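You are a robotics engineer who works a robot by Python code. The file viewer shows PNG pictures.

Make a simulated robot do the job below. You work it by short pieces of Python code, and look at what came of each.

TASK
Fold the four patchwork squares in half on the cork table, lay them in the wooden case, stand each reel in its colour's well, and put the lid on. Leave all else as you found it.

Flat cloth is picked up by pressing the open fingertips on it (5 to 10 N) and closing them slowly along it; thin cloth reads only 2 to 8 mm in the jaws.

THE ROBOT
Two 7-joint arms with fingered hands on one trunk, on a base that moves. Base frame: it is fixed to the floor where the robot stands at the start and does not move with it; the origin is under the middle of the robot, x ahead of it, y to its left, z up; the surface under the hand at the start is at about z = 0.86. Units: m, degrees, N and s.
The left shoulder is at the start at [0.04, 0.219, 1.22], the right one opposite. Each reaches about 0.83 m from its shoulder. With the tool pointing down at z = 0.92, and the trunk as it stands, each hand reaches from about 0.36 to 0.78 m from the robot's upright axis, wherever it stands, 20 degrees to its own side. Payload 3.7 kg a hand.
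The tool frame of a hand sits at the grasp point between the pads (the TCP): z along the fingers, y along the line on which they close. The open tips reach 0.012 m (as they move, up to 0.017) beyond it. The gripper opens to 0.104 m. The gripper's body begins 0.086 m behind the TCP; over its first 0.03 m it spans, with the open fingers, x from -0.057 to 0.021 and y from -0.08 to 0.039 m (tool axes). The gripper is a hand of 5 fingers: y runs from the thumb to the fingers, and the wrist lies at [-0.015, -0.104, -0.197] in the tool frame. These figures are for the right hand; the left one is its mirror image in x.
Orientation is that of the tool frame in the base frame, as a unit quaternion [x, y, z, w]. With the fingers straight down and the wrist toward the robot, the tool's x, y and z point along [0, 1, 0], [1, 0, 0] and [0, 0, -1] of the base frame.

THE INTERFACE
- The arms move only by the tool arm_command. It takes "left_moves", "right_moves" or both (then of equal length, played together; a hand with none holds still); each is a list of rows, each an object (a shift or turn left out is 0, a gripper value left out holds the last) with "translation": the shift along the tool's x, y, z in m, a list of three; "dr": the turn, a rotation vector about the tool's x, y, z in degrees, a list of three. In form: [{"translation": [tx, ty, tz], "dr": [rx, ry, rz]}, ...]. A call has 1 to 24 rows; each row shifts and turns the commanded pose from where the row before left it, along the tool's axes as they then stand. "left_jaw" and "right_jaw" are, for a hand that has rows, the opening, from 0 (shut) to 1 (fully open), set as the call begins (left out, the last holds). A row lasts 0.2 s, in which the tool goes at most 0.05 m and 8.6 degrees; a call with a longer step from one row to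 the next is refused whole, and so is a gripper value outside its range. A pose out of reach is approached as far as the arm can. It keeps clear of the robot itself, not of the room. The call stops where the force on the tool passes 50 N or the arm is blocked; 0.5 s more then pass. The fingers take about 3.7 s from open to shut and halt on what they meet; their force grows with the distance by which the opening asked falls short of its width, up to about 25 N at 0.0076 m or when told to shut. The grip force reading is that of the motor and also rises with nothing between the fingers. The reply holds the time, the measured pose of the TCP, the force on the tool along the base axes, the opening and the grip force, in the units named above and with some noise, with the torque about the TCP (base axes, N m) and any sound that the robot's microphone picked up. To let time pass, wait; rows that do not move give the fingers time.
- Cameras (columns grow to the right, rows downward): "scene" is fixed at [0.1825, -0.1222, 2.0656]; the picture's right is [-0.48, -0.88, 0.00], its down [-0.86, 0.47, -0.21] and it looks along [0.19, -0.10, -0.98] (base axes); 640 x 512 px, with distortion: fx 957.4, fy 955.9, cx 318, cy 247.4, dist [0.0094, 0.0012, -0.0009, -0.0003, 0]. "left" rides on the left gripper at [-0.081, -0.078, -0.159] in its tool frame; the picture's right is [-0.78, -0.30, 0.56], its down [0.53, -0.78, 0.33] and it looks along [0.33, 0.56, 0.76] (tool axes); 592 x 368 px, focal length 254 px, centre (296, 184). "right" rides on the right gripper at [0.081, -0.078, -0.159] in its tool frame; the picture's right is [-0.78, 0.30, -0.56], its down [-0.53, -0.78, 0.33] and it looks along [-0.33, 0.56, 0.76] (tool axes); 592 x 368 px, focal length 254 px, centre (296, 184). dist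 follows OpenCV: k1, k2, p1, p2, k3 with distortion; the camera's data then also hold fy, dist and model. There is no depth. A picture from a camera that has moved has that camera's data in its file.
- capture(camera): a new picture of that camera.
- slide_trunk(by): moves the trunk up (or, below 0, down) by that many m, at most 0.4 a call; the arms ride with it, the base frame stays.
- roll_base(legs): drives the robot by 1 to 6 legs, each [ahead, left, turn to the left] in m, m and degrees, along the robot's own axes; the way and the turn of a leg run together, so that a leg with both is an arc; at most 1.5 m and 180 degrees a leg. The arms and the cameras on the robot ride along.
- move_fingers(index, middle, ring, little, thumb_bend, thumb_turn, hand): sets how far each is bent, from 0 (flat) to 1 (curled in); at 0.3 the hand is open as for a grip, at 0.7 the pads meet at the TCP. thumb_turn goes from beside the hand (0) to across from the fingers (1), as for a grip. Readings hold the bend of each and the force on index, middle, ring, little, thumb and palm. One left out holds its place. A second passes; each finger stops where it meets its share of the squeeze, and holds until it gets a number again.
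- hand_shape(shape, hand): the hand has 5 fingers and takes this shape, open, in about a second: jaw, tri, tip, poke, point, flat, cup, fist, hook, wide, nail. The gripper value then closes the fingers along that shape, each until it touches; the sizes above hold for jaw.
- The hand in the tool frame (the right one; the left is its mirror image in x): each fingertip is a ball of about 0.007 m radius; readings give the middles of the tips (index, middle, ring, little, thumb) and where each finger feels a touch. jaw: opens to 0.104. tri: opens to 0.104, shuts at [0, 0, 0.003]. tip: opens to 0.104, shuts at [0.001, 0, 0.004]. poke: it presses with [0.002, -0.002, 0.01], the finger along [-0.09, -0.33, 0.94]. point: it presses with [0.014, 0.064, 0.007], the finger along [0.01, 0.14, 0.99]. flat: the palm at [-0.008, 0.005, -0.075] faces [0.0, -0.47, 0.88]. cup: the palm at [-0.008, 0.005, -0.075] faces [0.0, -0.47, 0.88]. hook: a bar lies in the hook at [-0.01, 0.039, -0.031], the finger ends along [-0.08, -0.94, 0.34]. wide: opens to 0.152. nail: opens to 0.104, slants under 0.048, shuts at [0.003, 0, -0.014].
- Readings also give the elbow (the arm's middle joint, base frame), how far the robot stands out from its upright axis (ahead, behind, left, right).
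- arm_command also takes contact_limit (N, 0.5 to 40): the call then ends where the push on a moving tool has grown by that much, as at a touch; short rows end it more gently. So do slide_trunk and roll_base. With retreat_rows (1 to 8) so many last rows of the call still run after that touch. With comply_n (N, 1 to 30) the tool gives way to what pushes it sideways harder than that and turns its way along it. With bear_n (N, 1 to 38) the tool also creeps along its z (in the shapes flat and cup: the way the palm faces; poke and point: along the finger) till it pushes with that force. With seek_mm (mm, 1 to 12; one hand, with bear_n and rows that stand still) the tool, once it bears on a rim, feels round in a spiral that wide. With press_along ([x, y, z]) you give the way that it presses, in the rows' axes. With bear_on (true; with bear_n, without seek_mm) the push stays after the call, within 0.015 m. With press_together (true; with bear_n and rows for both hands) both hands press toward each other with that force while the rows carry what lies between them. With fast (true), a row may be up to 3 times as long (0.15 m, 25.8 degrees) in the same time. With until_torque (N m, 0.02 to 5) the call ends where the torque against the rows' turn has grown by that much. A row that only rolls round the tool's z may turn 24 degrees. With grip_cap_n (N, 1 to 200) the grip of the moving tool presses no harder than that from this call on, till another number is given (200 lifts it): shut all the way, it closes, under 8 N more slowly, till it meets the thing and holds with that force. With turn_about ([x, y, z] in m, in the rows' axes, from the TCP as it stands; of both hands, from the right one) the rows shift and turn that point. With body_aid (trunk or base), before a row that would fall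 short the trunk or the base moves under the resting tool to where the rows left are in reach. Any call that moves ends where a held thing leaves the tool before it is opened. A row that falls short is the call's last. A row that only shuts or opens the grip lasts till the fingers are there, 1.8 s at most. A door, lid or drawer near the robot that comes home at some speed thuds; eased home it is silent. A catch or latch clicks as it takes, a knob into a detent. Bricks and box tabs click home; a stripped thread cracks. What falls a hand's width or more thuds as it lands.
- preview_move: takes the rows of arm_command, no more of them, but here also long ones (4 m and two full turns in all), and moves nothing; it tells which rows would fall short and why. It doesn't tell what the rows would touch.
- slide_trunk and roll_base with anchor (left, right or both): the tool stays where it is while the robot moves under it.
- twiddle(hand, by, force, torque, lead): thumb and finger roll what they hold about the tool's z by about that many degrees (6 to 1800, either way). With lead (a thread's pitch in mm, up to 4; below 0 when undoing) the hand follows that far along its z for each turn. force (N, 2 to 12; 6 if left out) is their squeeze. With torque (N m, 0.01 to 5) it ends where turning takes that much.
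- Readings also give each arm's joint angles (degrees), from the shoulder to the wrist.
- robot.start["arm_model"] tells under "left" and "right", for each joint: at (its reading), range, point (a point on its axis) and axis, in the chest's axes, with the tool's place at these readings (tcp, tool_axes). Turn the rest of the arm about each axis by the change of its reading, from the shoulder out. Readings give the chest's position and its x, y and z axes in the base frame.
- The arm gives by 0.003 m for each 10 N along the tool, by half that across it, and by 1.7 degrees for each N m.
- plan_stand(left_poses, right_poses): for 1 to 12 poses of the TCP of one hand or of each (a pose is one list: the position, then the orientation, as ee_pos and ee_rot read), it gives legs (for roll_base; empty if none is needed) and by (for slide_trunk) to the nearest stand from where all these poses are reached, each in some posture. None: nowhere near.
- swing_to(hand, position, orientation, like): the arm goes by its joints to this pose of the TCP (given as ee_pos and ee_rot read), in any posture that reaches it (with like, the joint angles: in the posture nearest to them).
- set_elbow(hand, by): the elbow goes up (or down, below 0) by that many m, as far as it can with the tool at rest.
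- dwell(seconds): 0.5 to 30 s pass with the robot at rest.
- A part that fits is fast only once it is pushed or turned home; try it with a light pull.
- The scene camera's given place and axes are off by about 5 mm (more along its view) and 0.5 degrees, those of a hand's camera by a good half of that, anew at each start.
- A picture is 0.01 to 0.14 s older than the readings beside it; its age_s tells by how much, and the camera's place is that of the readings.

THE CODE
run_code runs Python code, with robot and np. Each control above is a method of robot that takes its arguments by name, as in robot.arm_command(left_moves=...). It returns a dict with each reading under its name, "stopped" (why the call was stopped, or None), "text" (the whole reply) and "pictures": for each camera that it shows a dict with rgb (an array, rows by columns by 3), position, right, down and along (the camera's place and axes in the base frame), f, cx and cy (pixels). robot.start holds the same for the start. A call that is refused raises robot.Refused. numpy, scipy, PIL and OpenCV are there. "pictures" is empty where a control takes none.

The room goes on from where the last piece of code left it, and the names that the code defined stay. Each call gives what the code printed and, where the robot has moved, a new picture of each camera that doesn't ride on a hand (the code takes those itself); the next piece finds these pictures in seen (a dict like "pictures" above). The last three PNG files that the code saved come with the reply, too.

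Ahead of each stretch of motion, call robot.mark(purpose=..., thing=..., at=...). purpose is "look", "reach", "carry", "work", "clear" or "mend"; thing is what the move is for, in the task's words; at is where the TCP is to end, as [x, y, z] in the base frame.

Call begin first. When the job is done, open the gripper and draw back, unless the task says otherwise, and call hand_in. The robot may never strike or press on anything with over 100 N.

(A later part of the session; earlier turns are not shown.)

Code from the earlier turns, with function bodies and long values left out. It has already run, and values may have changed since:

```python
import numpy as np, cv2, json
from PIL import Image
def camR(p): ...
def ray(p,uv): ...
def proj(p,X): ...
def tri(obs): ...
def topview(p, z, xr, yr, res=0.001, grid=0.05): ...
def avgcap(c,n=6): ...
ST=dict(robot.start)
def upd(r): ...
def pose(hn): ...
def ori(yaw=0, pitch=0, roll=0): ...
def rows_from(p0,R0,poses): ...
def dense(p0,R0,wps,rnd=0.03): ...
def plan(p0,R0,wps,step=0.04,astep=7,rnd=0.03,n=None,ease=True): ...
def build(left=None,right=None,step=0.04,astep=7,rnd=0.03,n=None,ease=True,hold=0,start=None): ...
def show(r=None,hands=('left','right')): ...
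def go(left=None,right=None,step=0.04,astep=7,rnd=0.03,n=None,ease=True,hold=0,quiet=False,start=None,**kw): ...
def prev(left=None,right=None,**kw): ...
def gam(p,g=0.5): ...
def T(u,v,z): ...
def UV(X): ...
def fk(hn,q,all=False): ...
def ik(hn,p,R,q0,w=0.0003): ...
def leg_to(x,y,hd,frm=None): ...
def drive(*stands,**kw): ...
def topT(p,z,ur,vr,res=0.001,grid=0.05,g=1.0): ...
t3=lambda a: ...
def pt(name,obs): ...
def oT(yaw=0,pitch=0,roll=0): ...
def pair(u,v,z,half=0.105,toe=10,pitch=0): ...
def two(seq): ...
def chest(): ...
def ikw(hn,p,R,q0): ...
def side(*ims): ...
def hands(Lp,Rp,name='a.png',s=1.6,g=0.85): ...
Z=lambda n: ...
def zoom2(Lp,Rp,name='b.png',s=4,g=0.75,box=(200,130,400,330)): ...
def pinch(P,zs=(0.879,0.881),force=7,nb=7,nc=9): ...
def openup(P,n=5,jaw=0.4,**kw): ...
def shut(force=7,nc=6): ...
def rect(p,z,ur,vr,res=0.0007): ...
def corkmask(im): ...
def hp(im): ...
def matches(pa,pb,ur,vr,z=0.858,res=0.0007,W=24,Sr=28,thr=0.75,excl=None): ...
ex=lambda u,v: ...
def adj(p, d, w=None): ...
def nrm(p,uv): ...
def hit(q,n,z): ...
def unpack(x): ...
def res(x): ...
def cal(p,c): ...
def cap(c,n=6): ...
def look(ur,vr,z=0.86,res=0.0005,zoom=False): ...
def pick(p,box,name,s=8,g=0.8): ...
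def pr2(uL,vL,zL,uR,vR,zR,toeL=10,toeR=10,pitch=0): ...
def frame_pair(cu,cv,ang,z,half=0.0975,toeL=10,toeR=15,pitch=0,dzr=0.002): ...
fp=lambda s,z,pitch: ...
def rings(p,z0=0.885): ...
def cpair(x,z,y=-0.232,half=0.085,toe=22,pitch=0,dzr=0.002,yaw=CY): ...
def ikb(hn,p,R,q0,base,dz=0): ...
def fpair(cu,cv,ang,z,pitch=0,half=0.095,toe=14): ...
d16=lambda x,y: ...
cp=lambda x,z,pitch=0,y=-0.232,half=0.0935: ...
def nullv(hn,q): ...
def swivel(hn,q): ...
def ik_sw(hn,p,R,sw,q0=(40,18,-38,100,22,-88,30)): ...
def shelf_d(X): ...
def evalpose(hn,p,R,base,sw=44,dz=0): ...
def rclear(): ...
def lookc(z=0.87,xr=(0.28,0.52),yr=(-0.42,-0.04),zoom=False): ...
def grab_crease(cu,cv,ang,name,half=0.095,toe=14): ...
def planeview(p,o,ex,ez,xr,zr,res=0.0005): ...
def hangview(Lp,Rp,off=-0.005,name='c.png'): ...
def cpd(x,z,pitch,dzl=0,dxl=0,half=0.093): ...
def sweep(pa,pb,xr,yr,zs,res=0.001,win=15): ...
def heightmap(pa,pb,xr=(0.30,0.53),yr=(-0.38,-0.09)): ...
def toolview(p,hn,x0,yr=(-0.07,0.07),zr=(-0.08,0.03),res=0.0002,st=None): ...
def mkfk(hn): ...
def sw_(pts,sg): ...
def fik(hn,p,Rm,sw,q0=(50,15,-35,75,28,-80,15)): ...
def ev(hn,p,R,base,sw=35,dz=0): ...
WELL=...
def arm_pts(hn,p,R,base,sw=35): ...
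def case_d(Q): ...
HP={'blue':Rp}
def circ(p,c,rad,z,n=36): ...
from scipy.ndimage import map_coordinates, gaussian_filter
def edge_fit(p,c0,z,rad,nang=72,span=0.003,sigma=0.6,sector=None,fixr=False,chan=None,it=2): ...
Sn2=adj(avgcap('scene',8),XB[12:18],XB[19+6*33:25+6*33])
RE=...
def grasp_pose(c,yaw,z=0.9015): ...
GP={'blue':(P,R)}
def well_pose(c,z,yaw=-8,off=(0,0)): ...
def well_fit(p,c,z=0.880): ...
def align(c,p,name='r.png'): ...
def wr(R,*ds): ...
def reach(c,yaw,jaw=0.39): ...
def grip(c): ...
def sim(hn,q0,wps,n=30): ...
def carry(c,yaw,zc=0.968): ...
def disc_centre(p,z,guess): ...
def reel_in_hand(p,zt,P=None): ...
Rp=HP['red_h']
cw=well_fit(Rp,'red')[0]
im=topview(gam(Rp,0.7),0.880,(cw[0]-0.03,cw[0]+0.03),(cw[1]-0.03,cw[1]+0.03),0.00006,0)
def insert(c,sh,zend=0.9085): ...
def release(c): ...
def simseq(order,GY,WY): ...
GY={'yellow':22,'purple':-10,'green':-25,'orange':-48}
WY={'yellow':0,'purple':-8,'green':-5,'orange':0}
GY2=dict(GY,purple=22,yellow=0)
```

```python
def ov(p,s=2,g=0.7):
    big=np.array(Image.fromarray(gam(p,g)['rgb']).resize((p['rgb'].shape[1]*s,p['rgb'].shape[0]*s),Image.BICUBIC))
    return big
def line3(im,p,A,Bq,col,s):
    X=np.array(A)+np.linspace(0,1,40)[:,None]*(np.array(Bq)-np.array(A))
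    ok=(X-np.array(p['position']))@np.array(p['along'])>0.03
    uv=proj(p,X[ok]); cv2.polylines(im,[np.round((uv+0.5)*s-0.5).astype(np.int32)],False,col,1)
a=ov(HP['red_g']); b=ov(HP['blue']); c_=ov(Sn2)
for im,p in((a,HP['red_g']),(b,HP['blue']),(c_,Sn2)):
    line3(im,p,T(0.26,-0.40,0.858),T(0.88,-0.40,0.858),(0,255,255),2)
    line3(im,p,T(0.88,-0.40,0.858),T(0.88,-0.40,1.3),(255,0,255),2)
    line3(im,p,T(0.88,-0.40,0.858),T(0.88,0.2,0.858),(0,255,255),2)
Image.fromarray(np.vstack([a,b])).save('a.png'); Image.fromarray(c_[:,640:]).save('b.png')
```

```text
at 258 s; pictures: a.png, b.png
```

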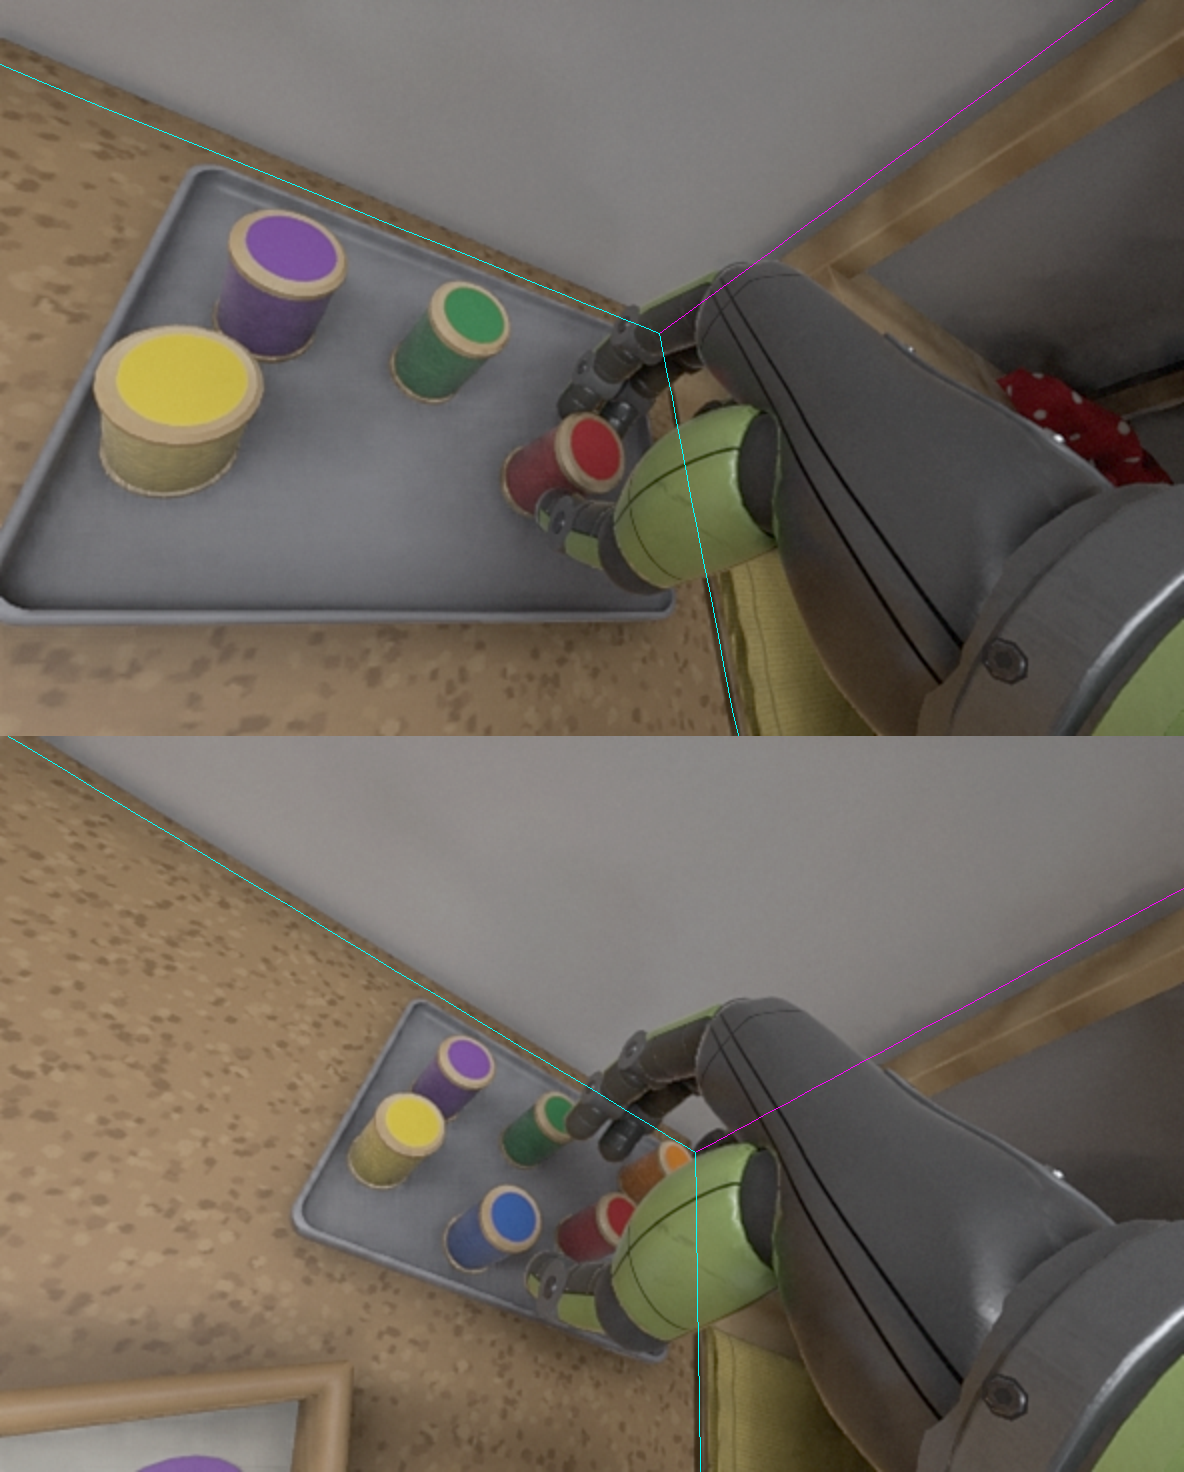

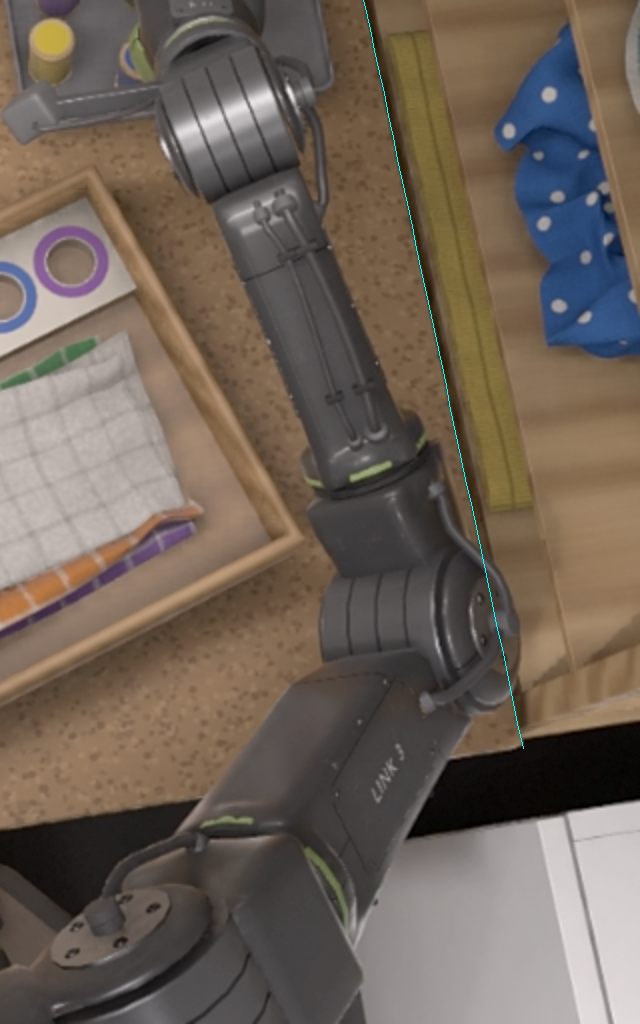

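```python
pick(HP['red_g'],(380,90,520,220),'a.png',8,0.6)
o1,d1=ray(Sn2,(533.0,0.5)); o2,d2=ray(Sn2,(607.5,334.0)); nrm=np.cross(d1,d2)
for uv in ((414,135),(418,133),(434,137)):
    o,d_=ray(HP['red_g'],uv); t=((o1-o)@nrm)/(d_@nrm); print(uv,np.round(UV(o+t*d_),4))
HB=np.array([[-0.055,0.04,-0.045],[-0.055,0.025,-0.035],[-0.058,0.035,-0.09],[-0.058,-0.02,-0.11],[-0.035,0.045,-0.03],[-0.018,0.058,-0.04],[-0.018,0.045,-0.005],[0.018,0.058,-0.04],[0.018,0.045,-0.005]])
for yw,pt,rl in ((-40,10,0),(-40,10,-8),(-35,10,-10),(-45,10,-10),(-30,10,-10)):
    R=ori(yw,pt,rl); p=np.r_[RE['orange'][:2],0.900]; Q=np.array([UV(x) for x in p+R.apply(HB)])
    q,e,dd,el,s=ev('right',p,R,ST['robot x, y, heading'],25)
    print(yw,pt,rl,'v',np.round(Q[:,1],3),'z',np.round(Q[:2,2],3),'umax',Q[:,0].max().round(3),np.round(q),round(e,4),round(dd,3))
```

```text
(414, 135) [ 0.8524 -0.4062  0.9674]
(418, 133) [ 0.8507 -0.4047  0.9719]
(434, 137) [ 0.8344 -0.4009  0.9839]
-40 10 0 v [-0.4   -0.395 -0.398 -0.378 -0.384 -0.372 -0.369 -0.338 -0.335] z [0.951 0.939] umax 0.872 [ 47.  39.   2.  40.  14. -49.  14.] 0.0 0.097
-40 10 -8 v [-0.393 -0.39  -0.385 -0.363 -0.379 -0.366 -0.368 -0.333 -0.335] z [0.958 0.946] umax 0.874 [ 49.  37.  -1.  39.   4. -51.  18.] 0.0 0.122
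-35 10 -10 v [-0.39  -0.388 -0.382 -0.363 -0.376 -0.361 -0.365 -0.327 -0.331] z [0.96  0.948] umax 0.874 [ 49.  37.  -0.  40.   6. -50.  11.] 0.0 0.118
-45 10 -10 v [-0.392 -0.388 -0.382 -0.354 -0.38  -0.368 -0.371 -0.337 -0.339] z [0.96  0.948] umax 0.875 [ 52.  36.  -4.  36.  -4. -53.  25.] 0.0 0.139
-30 10 -10 v [-0.388 -0.388 -0.381 -0.367 -0.373 -0.357 -0.362 -0.322 -0.327] z [0.96  0.948] umax 0.873 [ 48.  38.   1.  41.  12. -48.   3.] 0.0 0.107
at 258 s; pictures: a.png
```

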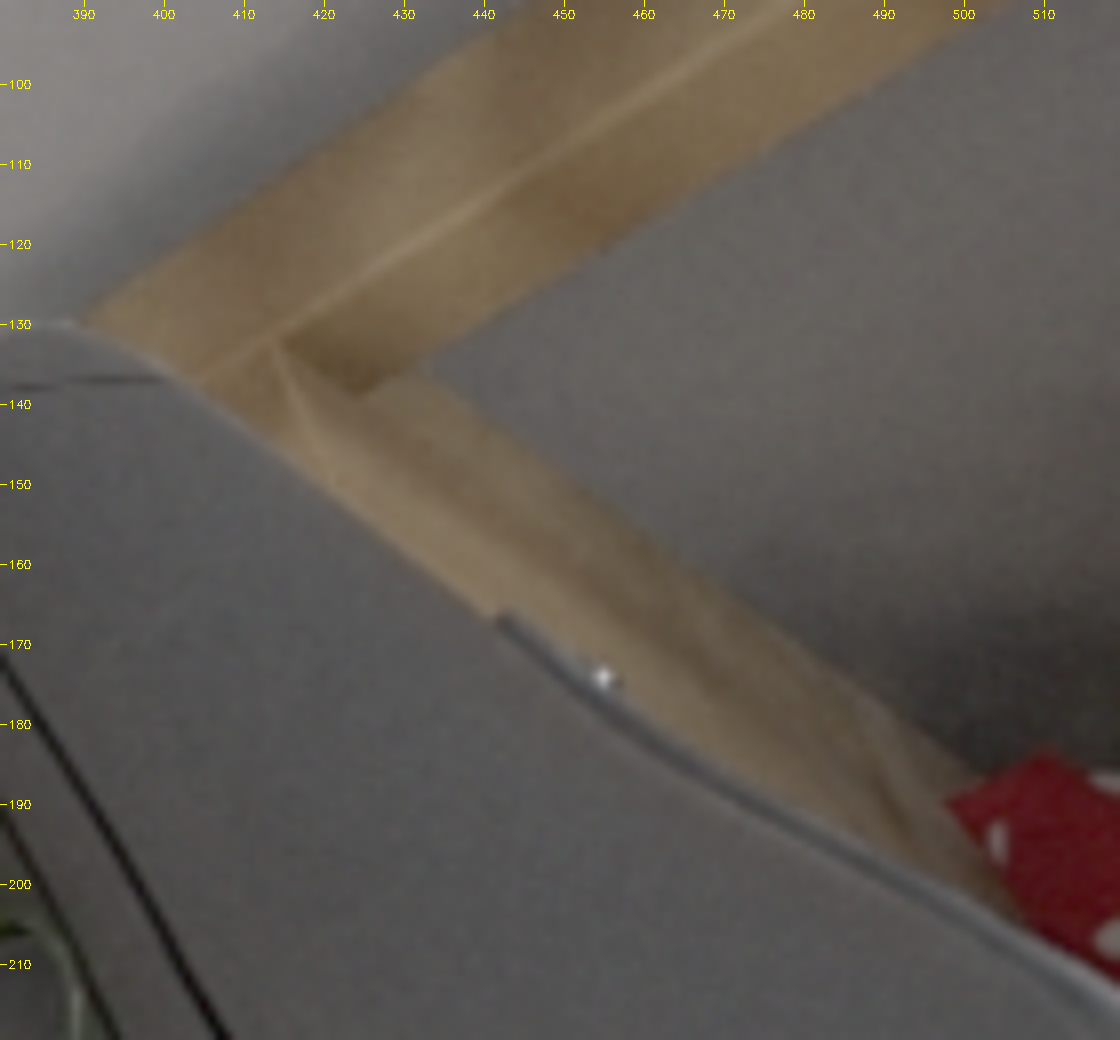

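```python
def reach2(c,R,z=0.9015,jaw=0.39,via=None):
    fw=R.apply([0,1,0]); fw[2]=0; fw/=np.linalg.norm(fw)
    p=np.array([RE[c][0],RE[c][1],z])-0.001*fw
    robot.mark(purpose='reach',thing=c+' reel',at=[float(x) for x in p])
    w=[(p+R.apply([0,0,-0.054]),R),(p,R)]
    if via is not None: w=via+w
    r=go(right=w,step=0.04,rnd=0.02,right_jaw=jaw,hold=1)
    rclear()
    Rp=cap('right'); HP[c+'_o']=Rp; pick(Rp,(200,150,400,300),'r.png',6)
    P,Rn=pose('right'); ct=disc_centre(Rp,0.904,P); e=Rn.inv().apply(np.r_[ct,0.904]-P); print('top in tool',np.round(e,4))
    return r,e
Ro=ori(-35,10,-8)
P,R=pose('right'); po=np.r_[RE['orange'][:2],0.900]
o=sim('right',ST['right_joint angles'],[(po+Ro.apply([0,0,-0.054]),Ro),(po,Ro)],8); print(o[:,1].min(),o[:,2].min(),np.round(o[-1],2))
r,e=reach2('orange',Ro,0.900)
```

```text
0.11133586740476825 0.08645485054909988 [ 24.63   0.11   0.15   1.07  46.46  38.23   1.86  42.44   9.17 -50.05   9.44]
t 262.5 stopped: None
right pos [ 0.6592 -0.591   0.9007] ypr [-34.9  10.   -8.2] F [0.1, -0.3, -0.1] w 0.0399 gf 0.0 ff [0.1, 0.0, 0.0, 0.0, 0.0, 0.0] q [45.3, 38.3, 1.8, 45.2, 8.9, -51.6, 10.4] elb [0.2941, -0.359, 1.0619]
  >> right joints allow a turn about the tool's z of: [40.0, -30.0] | stops so far: 1
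shelf clearance (axis) 0.066 swivel 25 elbow uv [ 0.3991 -0.2387  1.0613]
top in tool [-0.0045  0.     -0.0027]
at 262 s; pictures: scene, r.png
```

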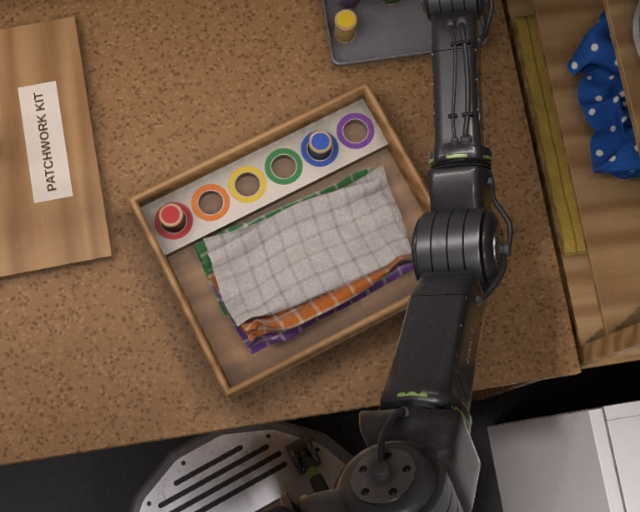

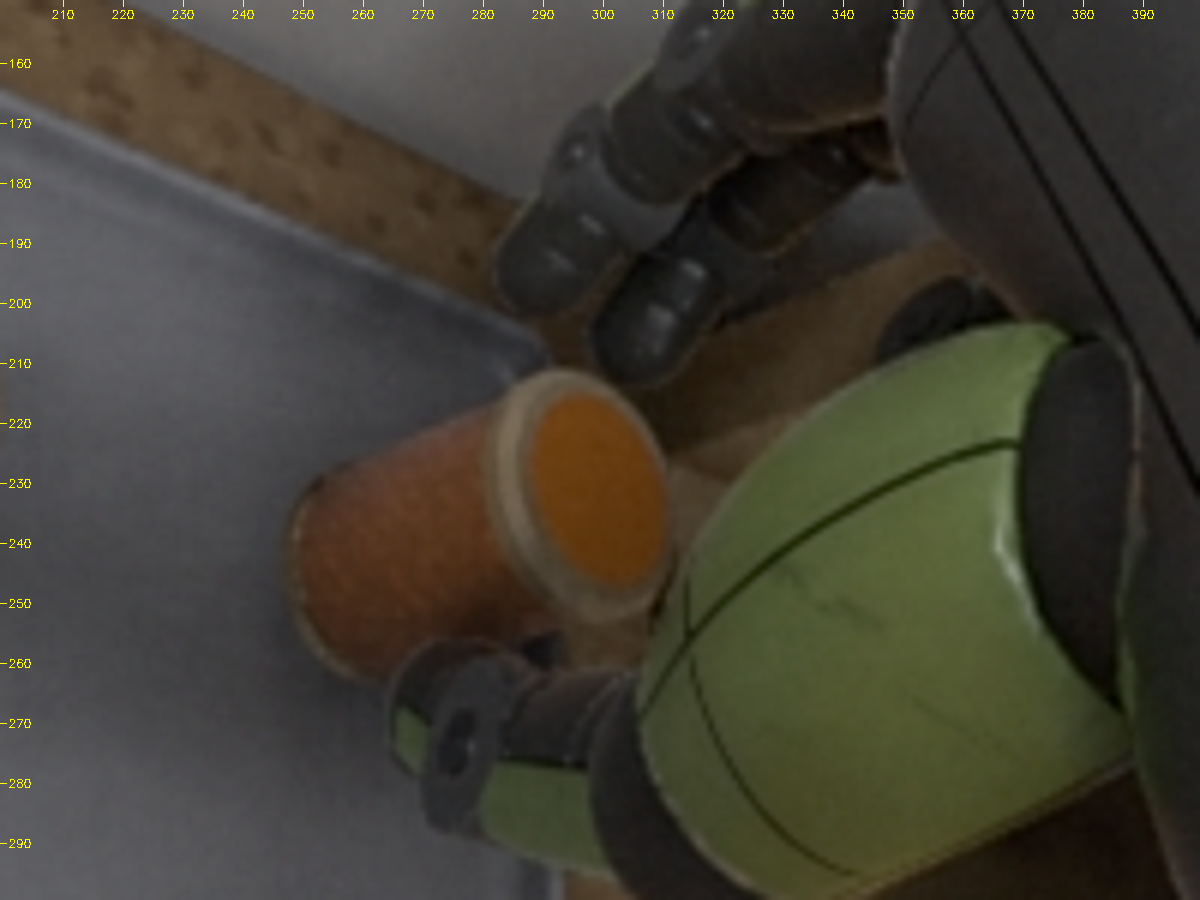

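```python
def grip(c,sh=(0,0,0)):
    rows=([{'translation':[float(x) for x in sh]}] if np.linalg.norm(sh)>0.0008 else [])+Z(1)
    r=upd(robot.arm_command(right_moves=rows,right_jaw=0,grip_cap_n=10)); show(r,['right']); print(ST['right_fingertips'])
    GP[c]=pose('right'); p=cap('right'); HP[c+'_g']=p; pick(p,(200,150,400,300),'r.png',6)
    P,R=GP[c]; ct,_,_,cb,ib=reel_in_hand(p,0.904,P); print('bottom-top mm',np.round((cb-ct)*1000,1),'tool top',np.round(R.inv().apply(np.r_[ct,0.904]-P),4))
    return r
r=grip('orange',(-0.003,-0.0005,0.001))
```

```text
t 263.4 stopped: None
right pos [ 0.6569 -0.5936  0.9007] ypr [-34.9  10.   -8.2] F [0.5, -0.3, 0.1] w 0.0238 gf 4.5 ff [0.7, 0.2, 0.0, 0.0, 0.8, 0.1] q [44.9, 38.6, 2.0, 45.5, 9.3, -51.6, 10.1] elb [0.2919, -0.361, 1.0608]
  >> right joints allow a turn about the tool's z of: [50.0, -30.0] | stops so far: 1
[[0.0088, 0.0197, 0.004], [-0.009, 0.0187, 0.0041], [-0.0246, -0.0077, -0.0549], [-0.0368, -0.0092, -0.0617], [-0.0004, -0.0222, 0.0028]]
   ridge [ 0.6579 -0.5944] edge [ 0.6576 -0.5938]
bottom-top mm [-1.8  2.6] tool top [-0.0013  0.0042 -0.0025]
at 263 s; pictures: scene, r.png
```

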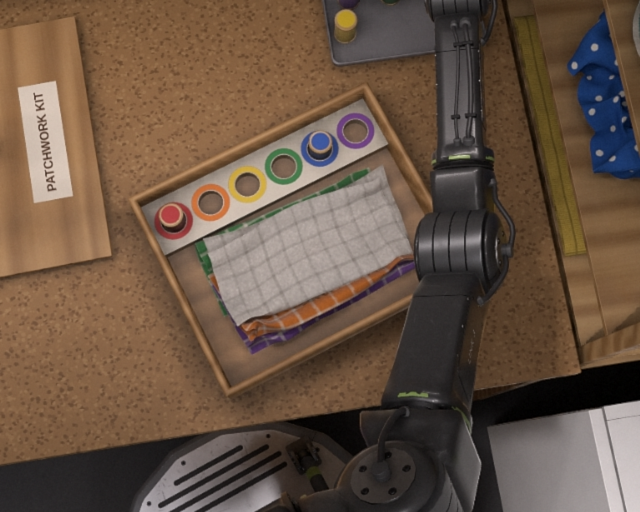

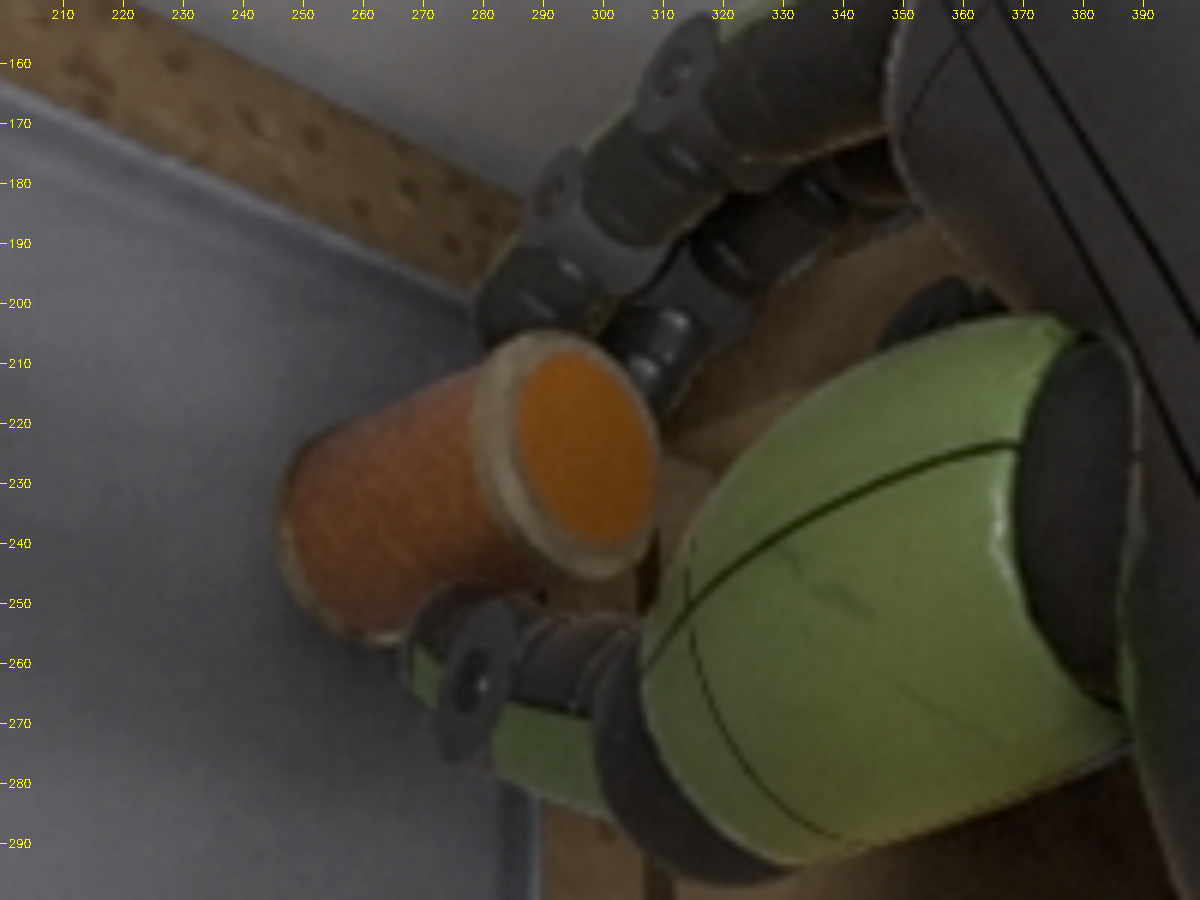

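```python
r=robot.capture(camera='right'); print([k for k in r.keys()][:8])
if 'right_gripper_force' in r: upd(r)
show(None,['right']); print(ST['right_fingertips'])
def carry2(c,yaw,roll=0,zc=0.972,lift=None):
    P,R=pose('right'); p=cap('right'); HP[c+'_g']=p; GP[c]=(P,R)
    ct,rt,it_,cb,ib=reel_in_hand(p,0.904)
    bt=R.inv().apply(np.r_[cb,0.862]-P); print('in hand: top',np.round(R.inv().apply(np.r_[ct,0.904]-P),4),'bottom',np.round(bt,4),round(ib,2),'bottom-top',np.round((cb-ct)*1000,1))
    Rw=ori(yaw,10,roll); w=np.array(WELL[c])+[-0.0003,0.002]+ori(yaw+8,0).apply([0,0.0003,0])[:2]
    pw=np.r_[w-Rw.apply(bt)[:2],P[2]+0.0205]
    robot.mark(purpose='carry',thing=c+' reel',at=[float(pw[0]),float(pw[1]),0.909])
    up=np.r_[P[:2],zc] if lift is None else np.r_[P[:2]+lift,zc]
    r=go(right=[(up,R),(np.r_[pw[:2],zc],Rw),(pw,Rw)],step=0.035,rnd=0.02,hold=1)
    rclear(); print(ST['right_fingertips'])
    Rp=cap('right',10); HP[c+'_h']=Rp
    d=align(c,Rp); cw=well_fit(Rp,c)[0]
    im=topview(gam(Rp,0.7),0.880,(cw[0]-0.03,cw[0]+0.03),(cw[1]-0.03,cw[1]+0.03),0.00006,0)
    for rad,col in((0.0159,(255,0,255)),(0.0244,(255,0,255))): cv2.circle(im,(500,500),int(rad/0.00006),col,1)
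    Image.fromarray(im).save('g.png')
    Pn=pose('right')[0]; h=Pn[2]-P[2]-0.0162; v=np.array(Rp['position'])-np.r_[cw,0.88]; print('h',round(h,4),'parallax mm',np.round(1000*h*v[:2]/v[2],1))
    return r,d
if ST['right_gripper_force']>6:
    r,d=carry2('orange',0,-8,lift=T(-0.014,0.012,0)[:2])
```

```text
['stopped', 'text', 'taken', 'pictures']
right pos [ 0.6569 -0.5936  0.9007] ypr [-34.9  10.   -8.2] F [0.5, -0.3, 0.1] w 0.0238 gf 4.5 ff [0.7, 0.2, 0.0, 0.0, 0.8, 0.1] q [44.9, 38.6, 2.0, 45.5, 9.3, -51.6, 10.1] elb [0.2919, -0.361, 1.0608]
[[0.0088, 0.0197, 0.004], [-0.009, 0.0187, 0.0041], [-0.0246, -0.0077, -0.0549], [-0.0368, -0.0092, -0.0617], [-0.0004, -0.0222, 0.0028]]
at 263 s; pictures: none, as the robot has not moved
```

```python
r=upd(robot.dwell(seconds=0.5)); show(r,['right']); print(ST['right_fingertips'])
if ST['right_gripper_force']>6 and ST['right_gripper_width']>0.017:
    r,d=carry2('orange',0,-8,lift=T(-0.014,0.012,0)[:2])
```

```text
t 263.9 stopped: None
right pos [ 0.6569 -0.5937  0.9003] ypr [-34.9  10.   -8.2] F [0.4, -0.4, -0.2] w 0.0247 gf 6.9 ff [2.1, 2.8, 0.0, 0.1, 4.5, 0.0] q [44.9, 38.6, 2.0, 45.5, 9.3, -51.6, 10.1] elb [0.2919, -0.361, 1.0608]
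  >> stops so far: 1
[[0.0092, 0.0212, 0.0041], [-0.0088, 0.0187, 0.0041], [-0.025, -0.0072, -0.058], [-0.0364, -0.008, -0.064], [-0.0003, -0.0186, 0.003]]
   ridge [ 0.6587 -0.595 ] edge [ 0.6585 -0.5949]
in hand: top [-0.0014  0.0058 -0.0026] bottom [ 0.0054 -0.0047  0.0377] 0.73 bottom-top [-2.1  2.6]
t 268.6 stopped: None
right pos [ 0.5208 -0.1542  0.9218] ypr [ 0.   9.8 -8. ] F [0.0, -0.1, -0.4] w 0.0238 gf 10.1 ff [3.9, 4.6, 0.0, 0.1, 8.2, 0.0] q [11.7, 23.1, -19.5, 127.8, 0.5, -90.0, 24.3] elb [0.181, -0.2811, 0.938]
  >> right joints allow a turn about the tool's z of: [80.0, -240.0] | stops so far: 1
shelf clearance (axis) 0.198 swivel 28 elbow uv [ 0.2656 -0.202   0.938 ]
[[0.0092, 0.0197, 0.0042], [-0.009, 0.0169, 0.0036], [-0.0251, -0.0043, -0.0647], [-0.0366, -0.0049, -0.0695], [-0.0003, -0.0186, 0.003]]
   ridge [ 0.5193 -0.1498] edge [ 0.5181 -0.1477]
top [ 0.5253 -0.1548] 0.0119 1.0 bottom [ 0.5181 -0.1477] 0.98 well [ 0.5236 -0.1551] 0.94 well-bottom mm [ 5.5 -7.5] well-top [-1.7 -0.3]
h 0.0053 parallax mm [-3.3  3.2]
at 269 s; pictures: scene, r.png, g.png
```

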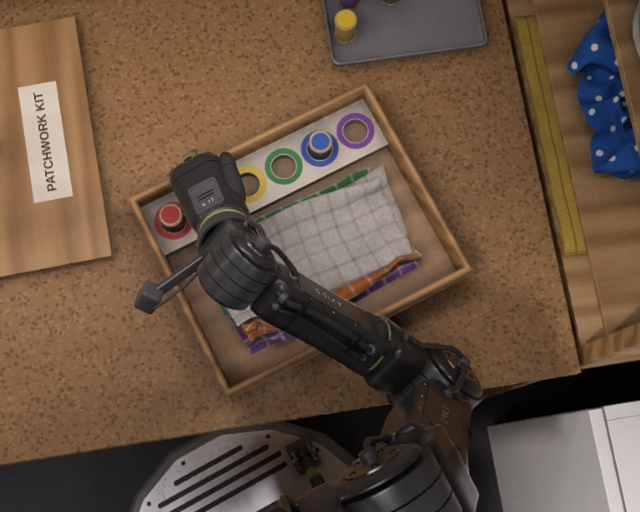

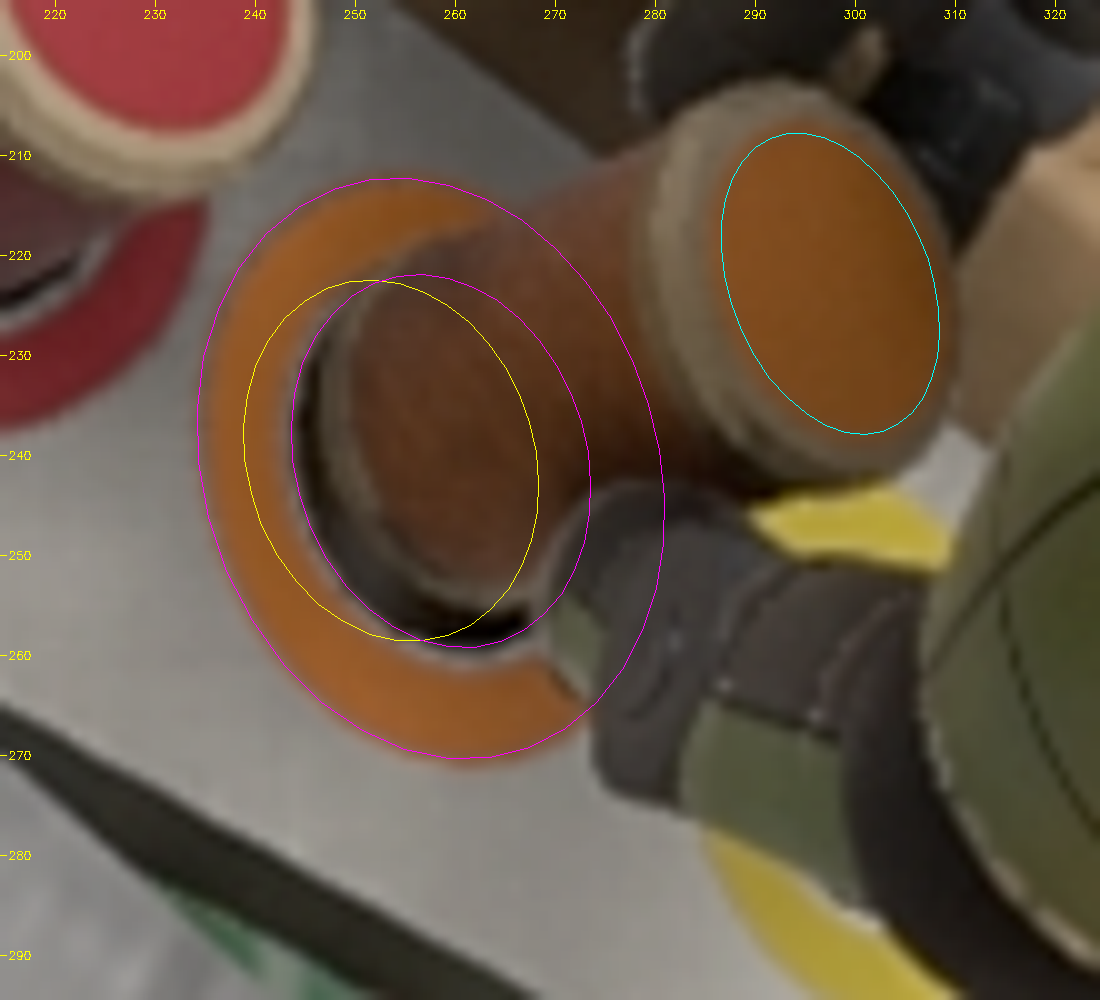

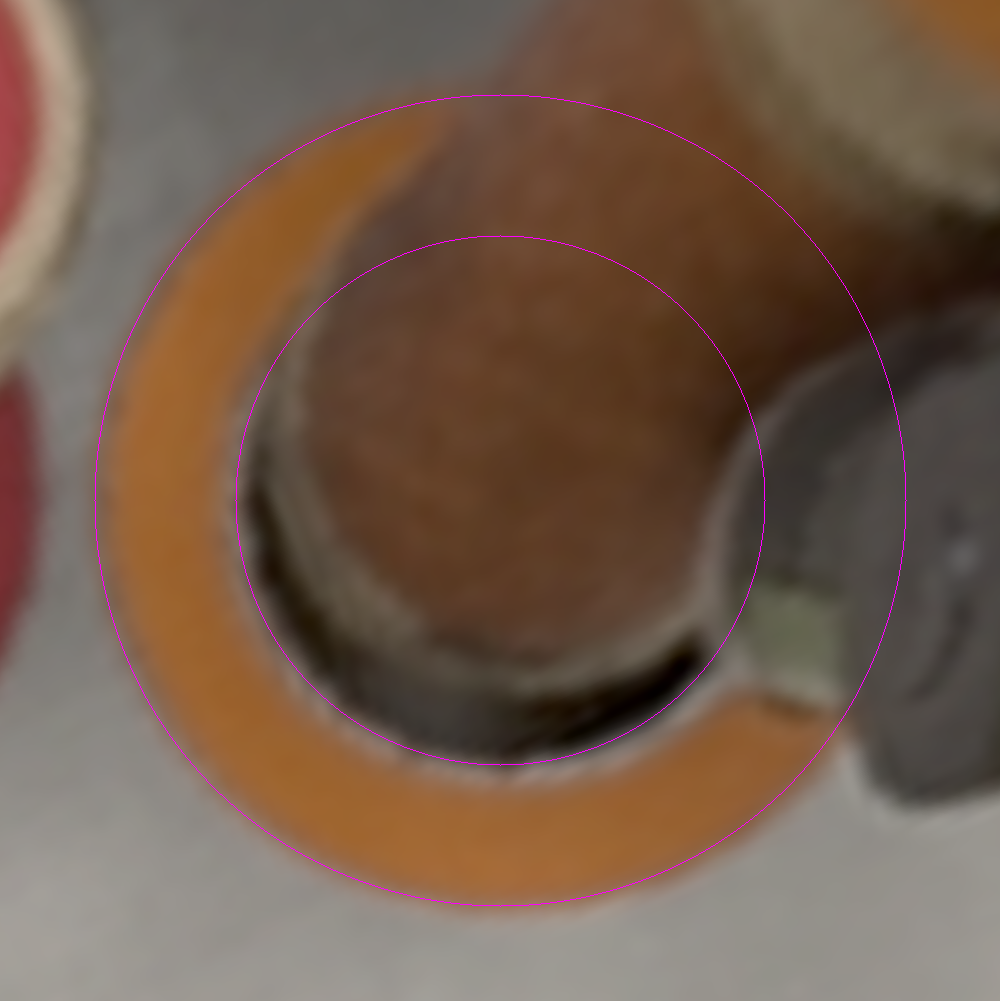

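```python
r=insert('orange',(0.0003,-0.0020),0.9085)
```

```text
t 270.1 stopped: stopped in row 5 (right hand): the force on the tool changed by as much as was asked; the commanded pose now lies on the row's line, as far along as the tool got
right pos [ 0.5213 -0.1567  0.9159] ypr [ 0.   9.8 -8. ] F [-0.2, -0.2, 0.2] w 0.0231 gf 10.2 ff [4.5, 4.9, 0.0, 0.0, 8.2, 0.0] q [10.9, 23.4, -19.3, 127.2, 0.5, -88.6, 24.4] elb [0.1771, -0.2819, 0.9369]
  >> right joints allow a turn about the tool's z of: [80.0, -240.0] | stops so far: 1 | stopped in row 5 (right hand): the force on the tool changed by as much as was asked; the commanded pose now lies on the row's line, as far along as the tool got
[[0.0092, 0.0197, 0.0042], [-0.0093, 0.0177, 0.0032], [-0.0251, -0.0043, -0.0647], [-0.0366, -0.0049, -0.0695], [0.0008, -0.0194, 0.0034]]
at 270 s; pictures: scene, r.png
```

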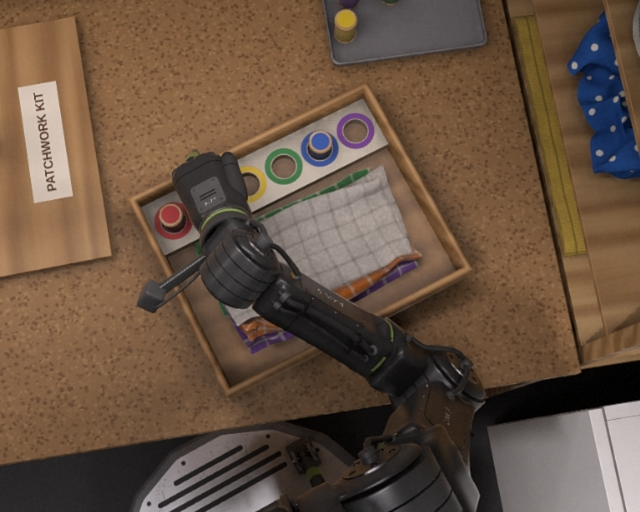

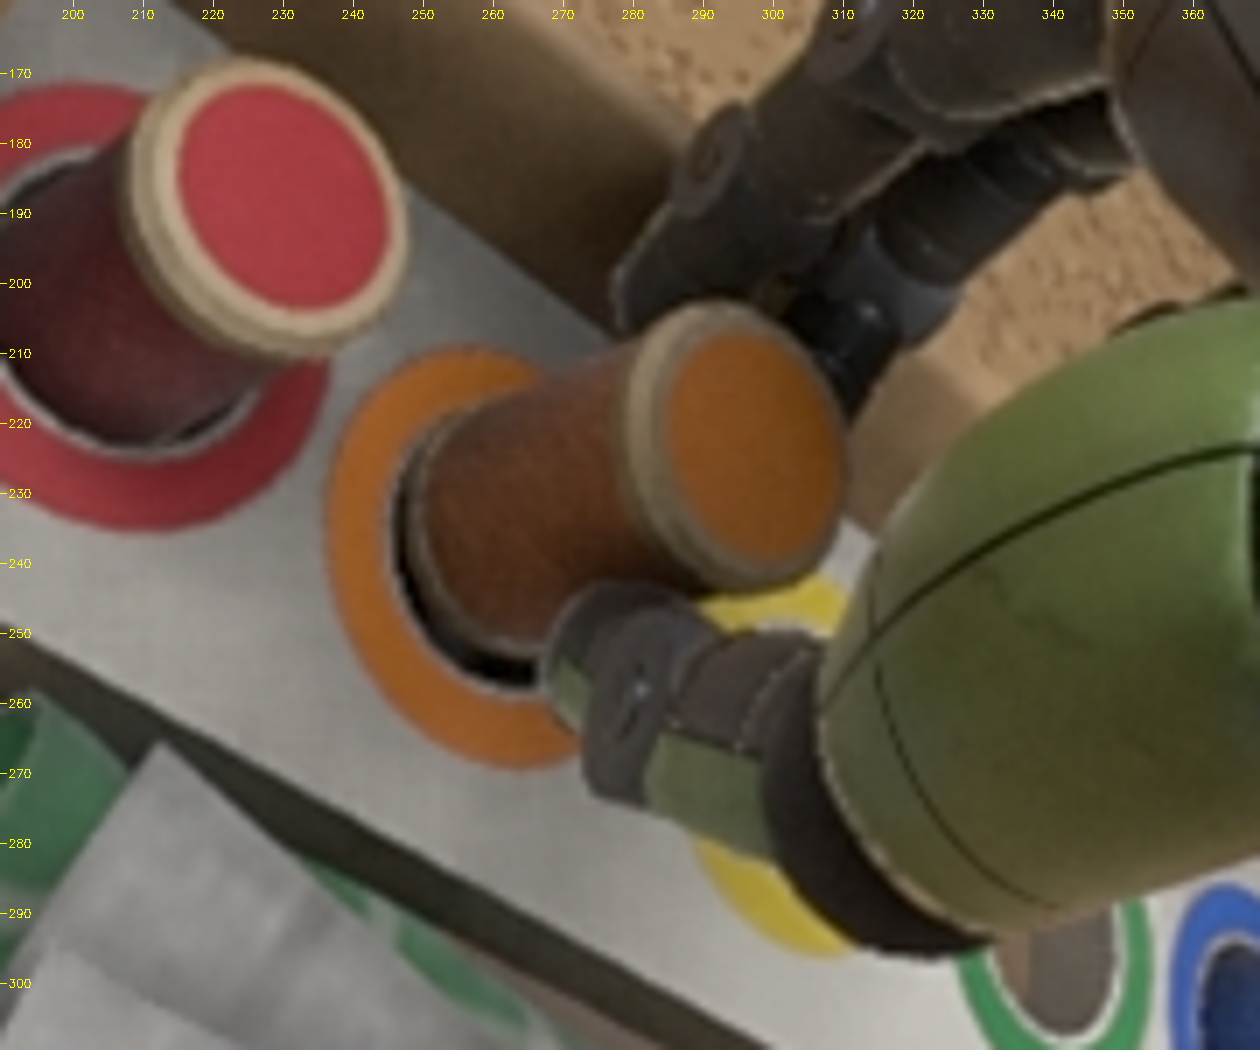

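```python
def gapview(c,name='g.png',n=14):
    Rp=cap('right',n); cw=well_fit(Rp,c)[0]
    im=topview(gam(Rp,0.6),0.880,(cw[0]-0.03,cw[0]+0.03),(cw[1]-0.03,cw[1]+0.03),0.00006,0)
    for rad,col in((0.0159,(255,0,255)),(0.0244,(255,0,255))): cv2.circle(im,(500,500),int(rad/0.00006),col,1)
    Image.fromarray(im).save(name)
    img=np.asarray(Rp['rgb']).astype(float); s=np.arange(0.009,0.020,0.0005)
    print(cw); print('r   ',' '.join(f'{x*1000:4.1f}' for x in s))
    for a in range(40,221,15):
        t=np.radians(a); X=cw+np.outer(s,[np.cos(t),np.sin(t)]); uv=proj(Rp,np.c_[X,np.full(len(s),0.88)])
        v=map_coordinates(img[...,1],[uv[:,1],uv[:,0]],order=3); print(f'{a:3d} ',' '.join(f'{x:4.0f}' for x in v))
    return Rp
Rp=gapview('orange')
```

```text
[ 0.5235 -0.1548]
r     9.0  9.5 10.0 10.5 11.0 11.5 12.0 12.5 13.0 13.5 14.0 14.5 15.0 15.5 16.0 16.5 17.0 17.5 18.0 18.5 19.0 19.5
 40    32   33   34   35   34   33   31   29   30   32   32   33   36   41   46   52   56   60   62   60   59   59
 55    33   34   35   35   34   32   31   30   29   32   43   55   59   53   52   58   63   64   63   61   62   63
 70    32   31   31   32   33   33   34   35   39   47   52   49   46   54   62   62   62   64   66   66   65   66
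 85    33   31   29   29   28   31   39   46   47   43   37   32   36   52   68   71   69   67   66   67   67   68
100    28   28   28   30   35   43   50   49   39   24   12   13   30   54   72   74   69   67   67   66   66   67
115    21   22   29   44   56   52   43   38   31   15    6   17   41   67   77   71   67   69   68   67   67   67
130    22   25   34   43   44   38   32   29   21    9    2    6   25   50   70   77   76   71   68   66   66   67
145    23   27   37   47   47   38   29   22   15    5   -2    1   18   43   66   77   74   68   65   64   64   63
160    26   30   36   38   35   29   26   23   20   17   14   11   16   34   57   72   74   69   64   64   65   64
175    26   29   34   37   36   33   27   21   16   15   14   13   18   37   65   80   74   67   64   64   64   64
190    27   29   32   36   40   40   33   18    6    2    1    1    6   26   56   82   87   75   66   64   63   64
205    29   30   37   50   59   58   46   26    8    1    1    2    4   14   39   67   81   74   63   60   59   60
220    34   34   33   36   42   50   56   49   31   19   20   25   30   42   59   75   79   72   65   59   54   55
at 270 s; pictures: g.png
```

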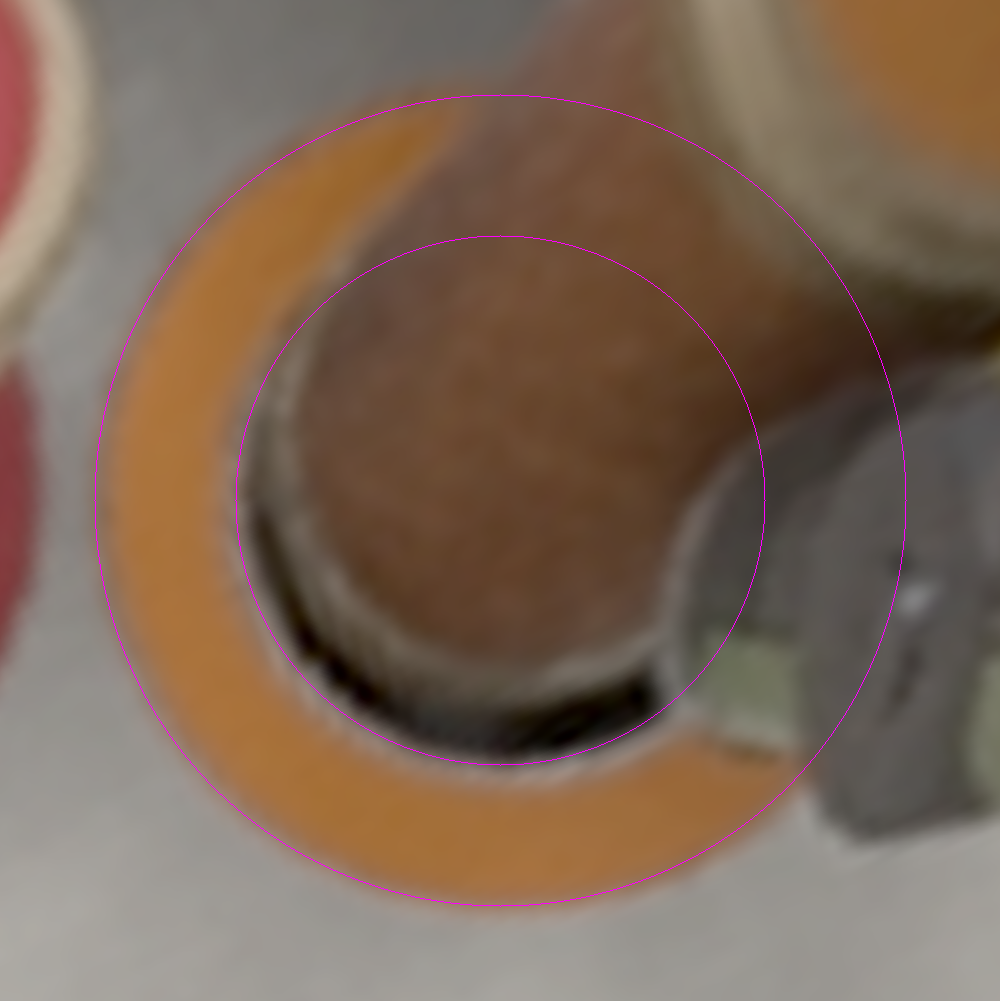

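```python
r=insert('orange',(-0.0024,0.0005),0.9075)
```

```text
t 271.5 stopped: None
right pos [ 0.5188 -0.1564  0.9074] ypr [ 0.   9.8 -8. ] F [0.1, -0.2, -0.5] w 0.023 gf 9.6 ff [5.4, 4.9, 0.0, 0.1, 8.5, 0.0] q [9.5, 23.5, -19.5, 126.9, -0.2, -87.0, 24.8] elb [0.1702, -0.2829, 0.9359]
  >> right joints allow a turn about the tool's z of: [80.0, -240.0] | stops so far: 1
[[0.0092, 0.0197, 0.0042], [-0.0087, 0.0164, 0.0049], [-0.0251, -0.0043, -0.0647], [-0.0366, -0.0049, -0.0695], [-0.0001, -0.0182, 0.0031]]
at 271 s; pictures: scene, r.png
```

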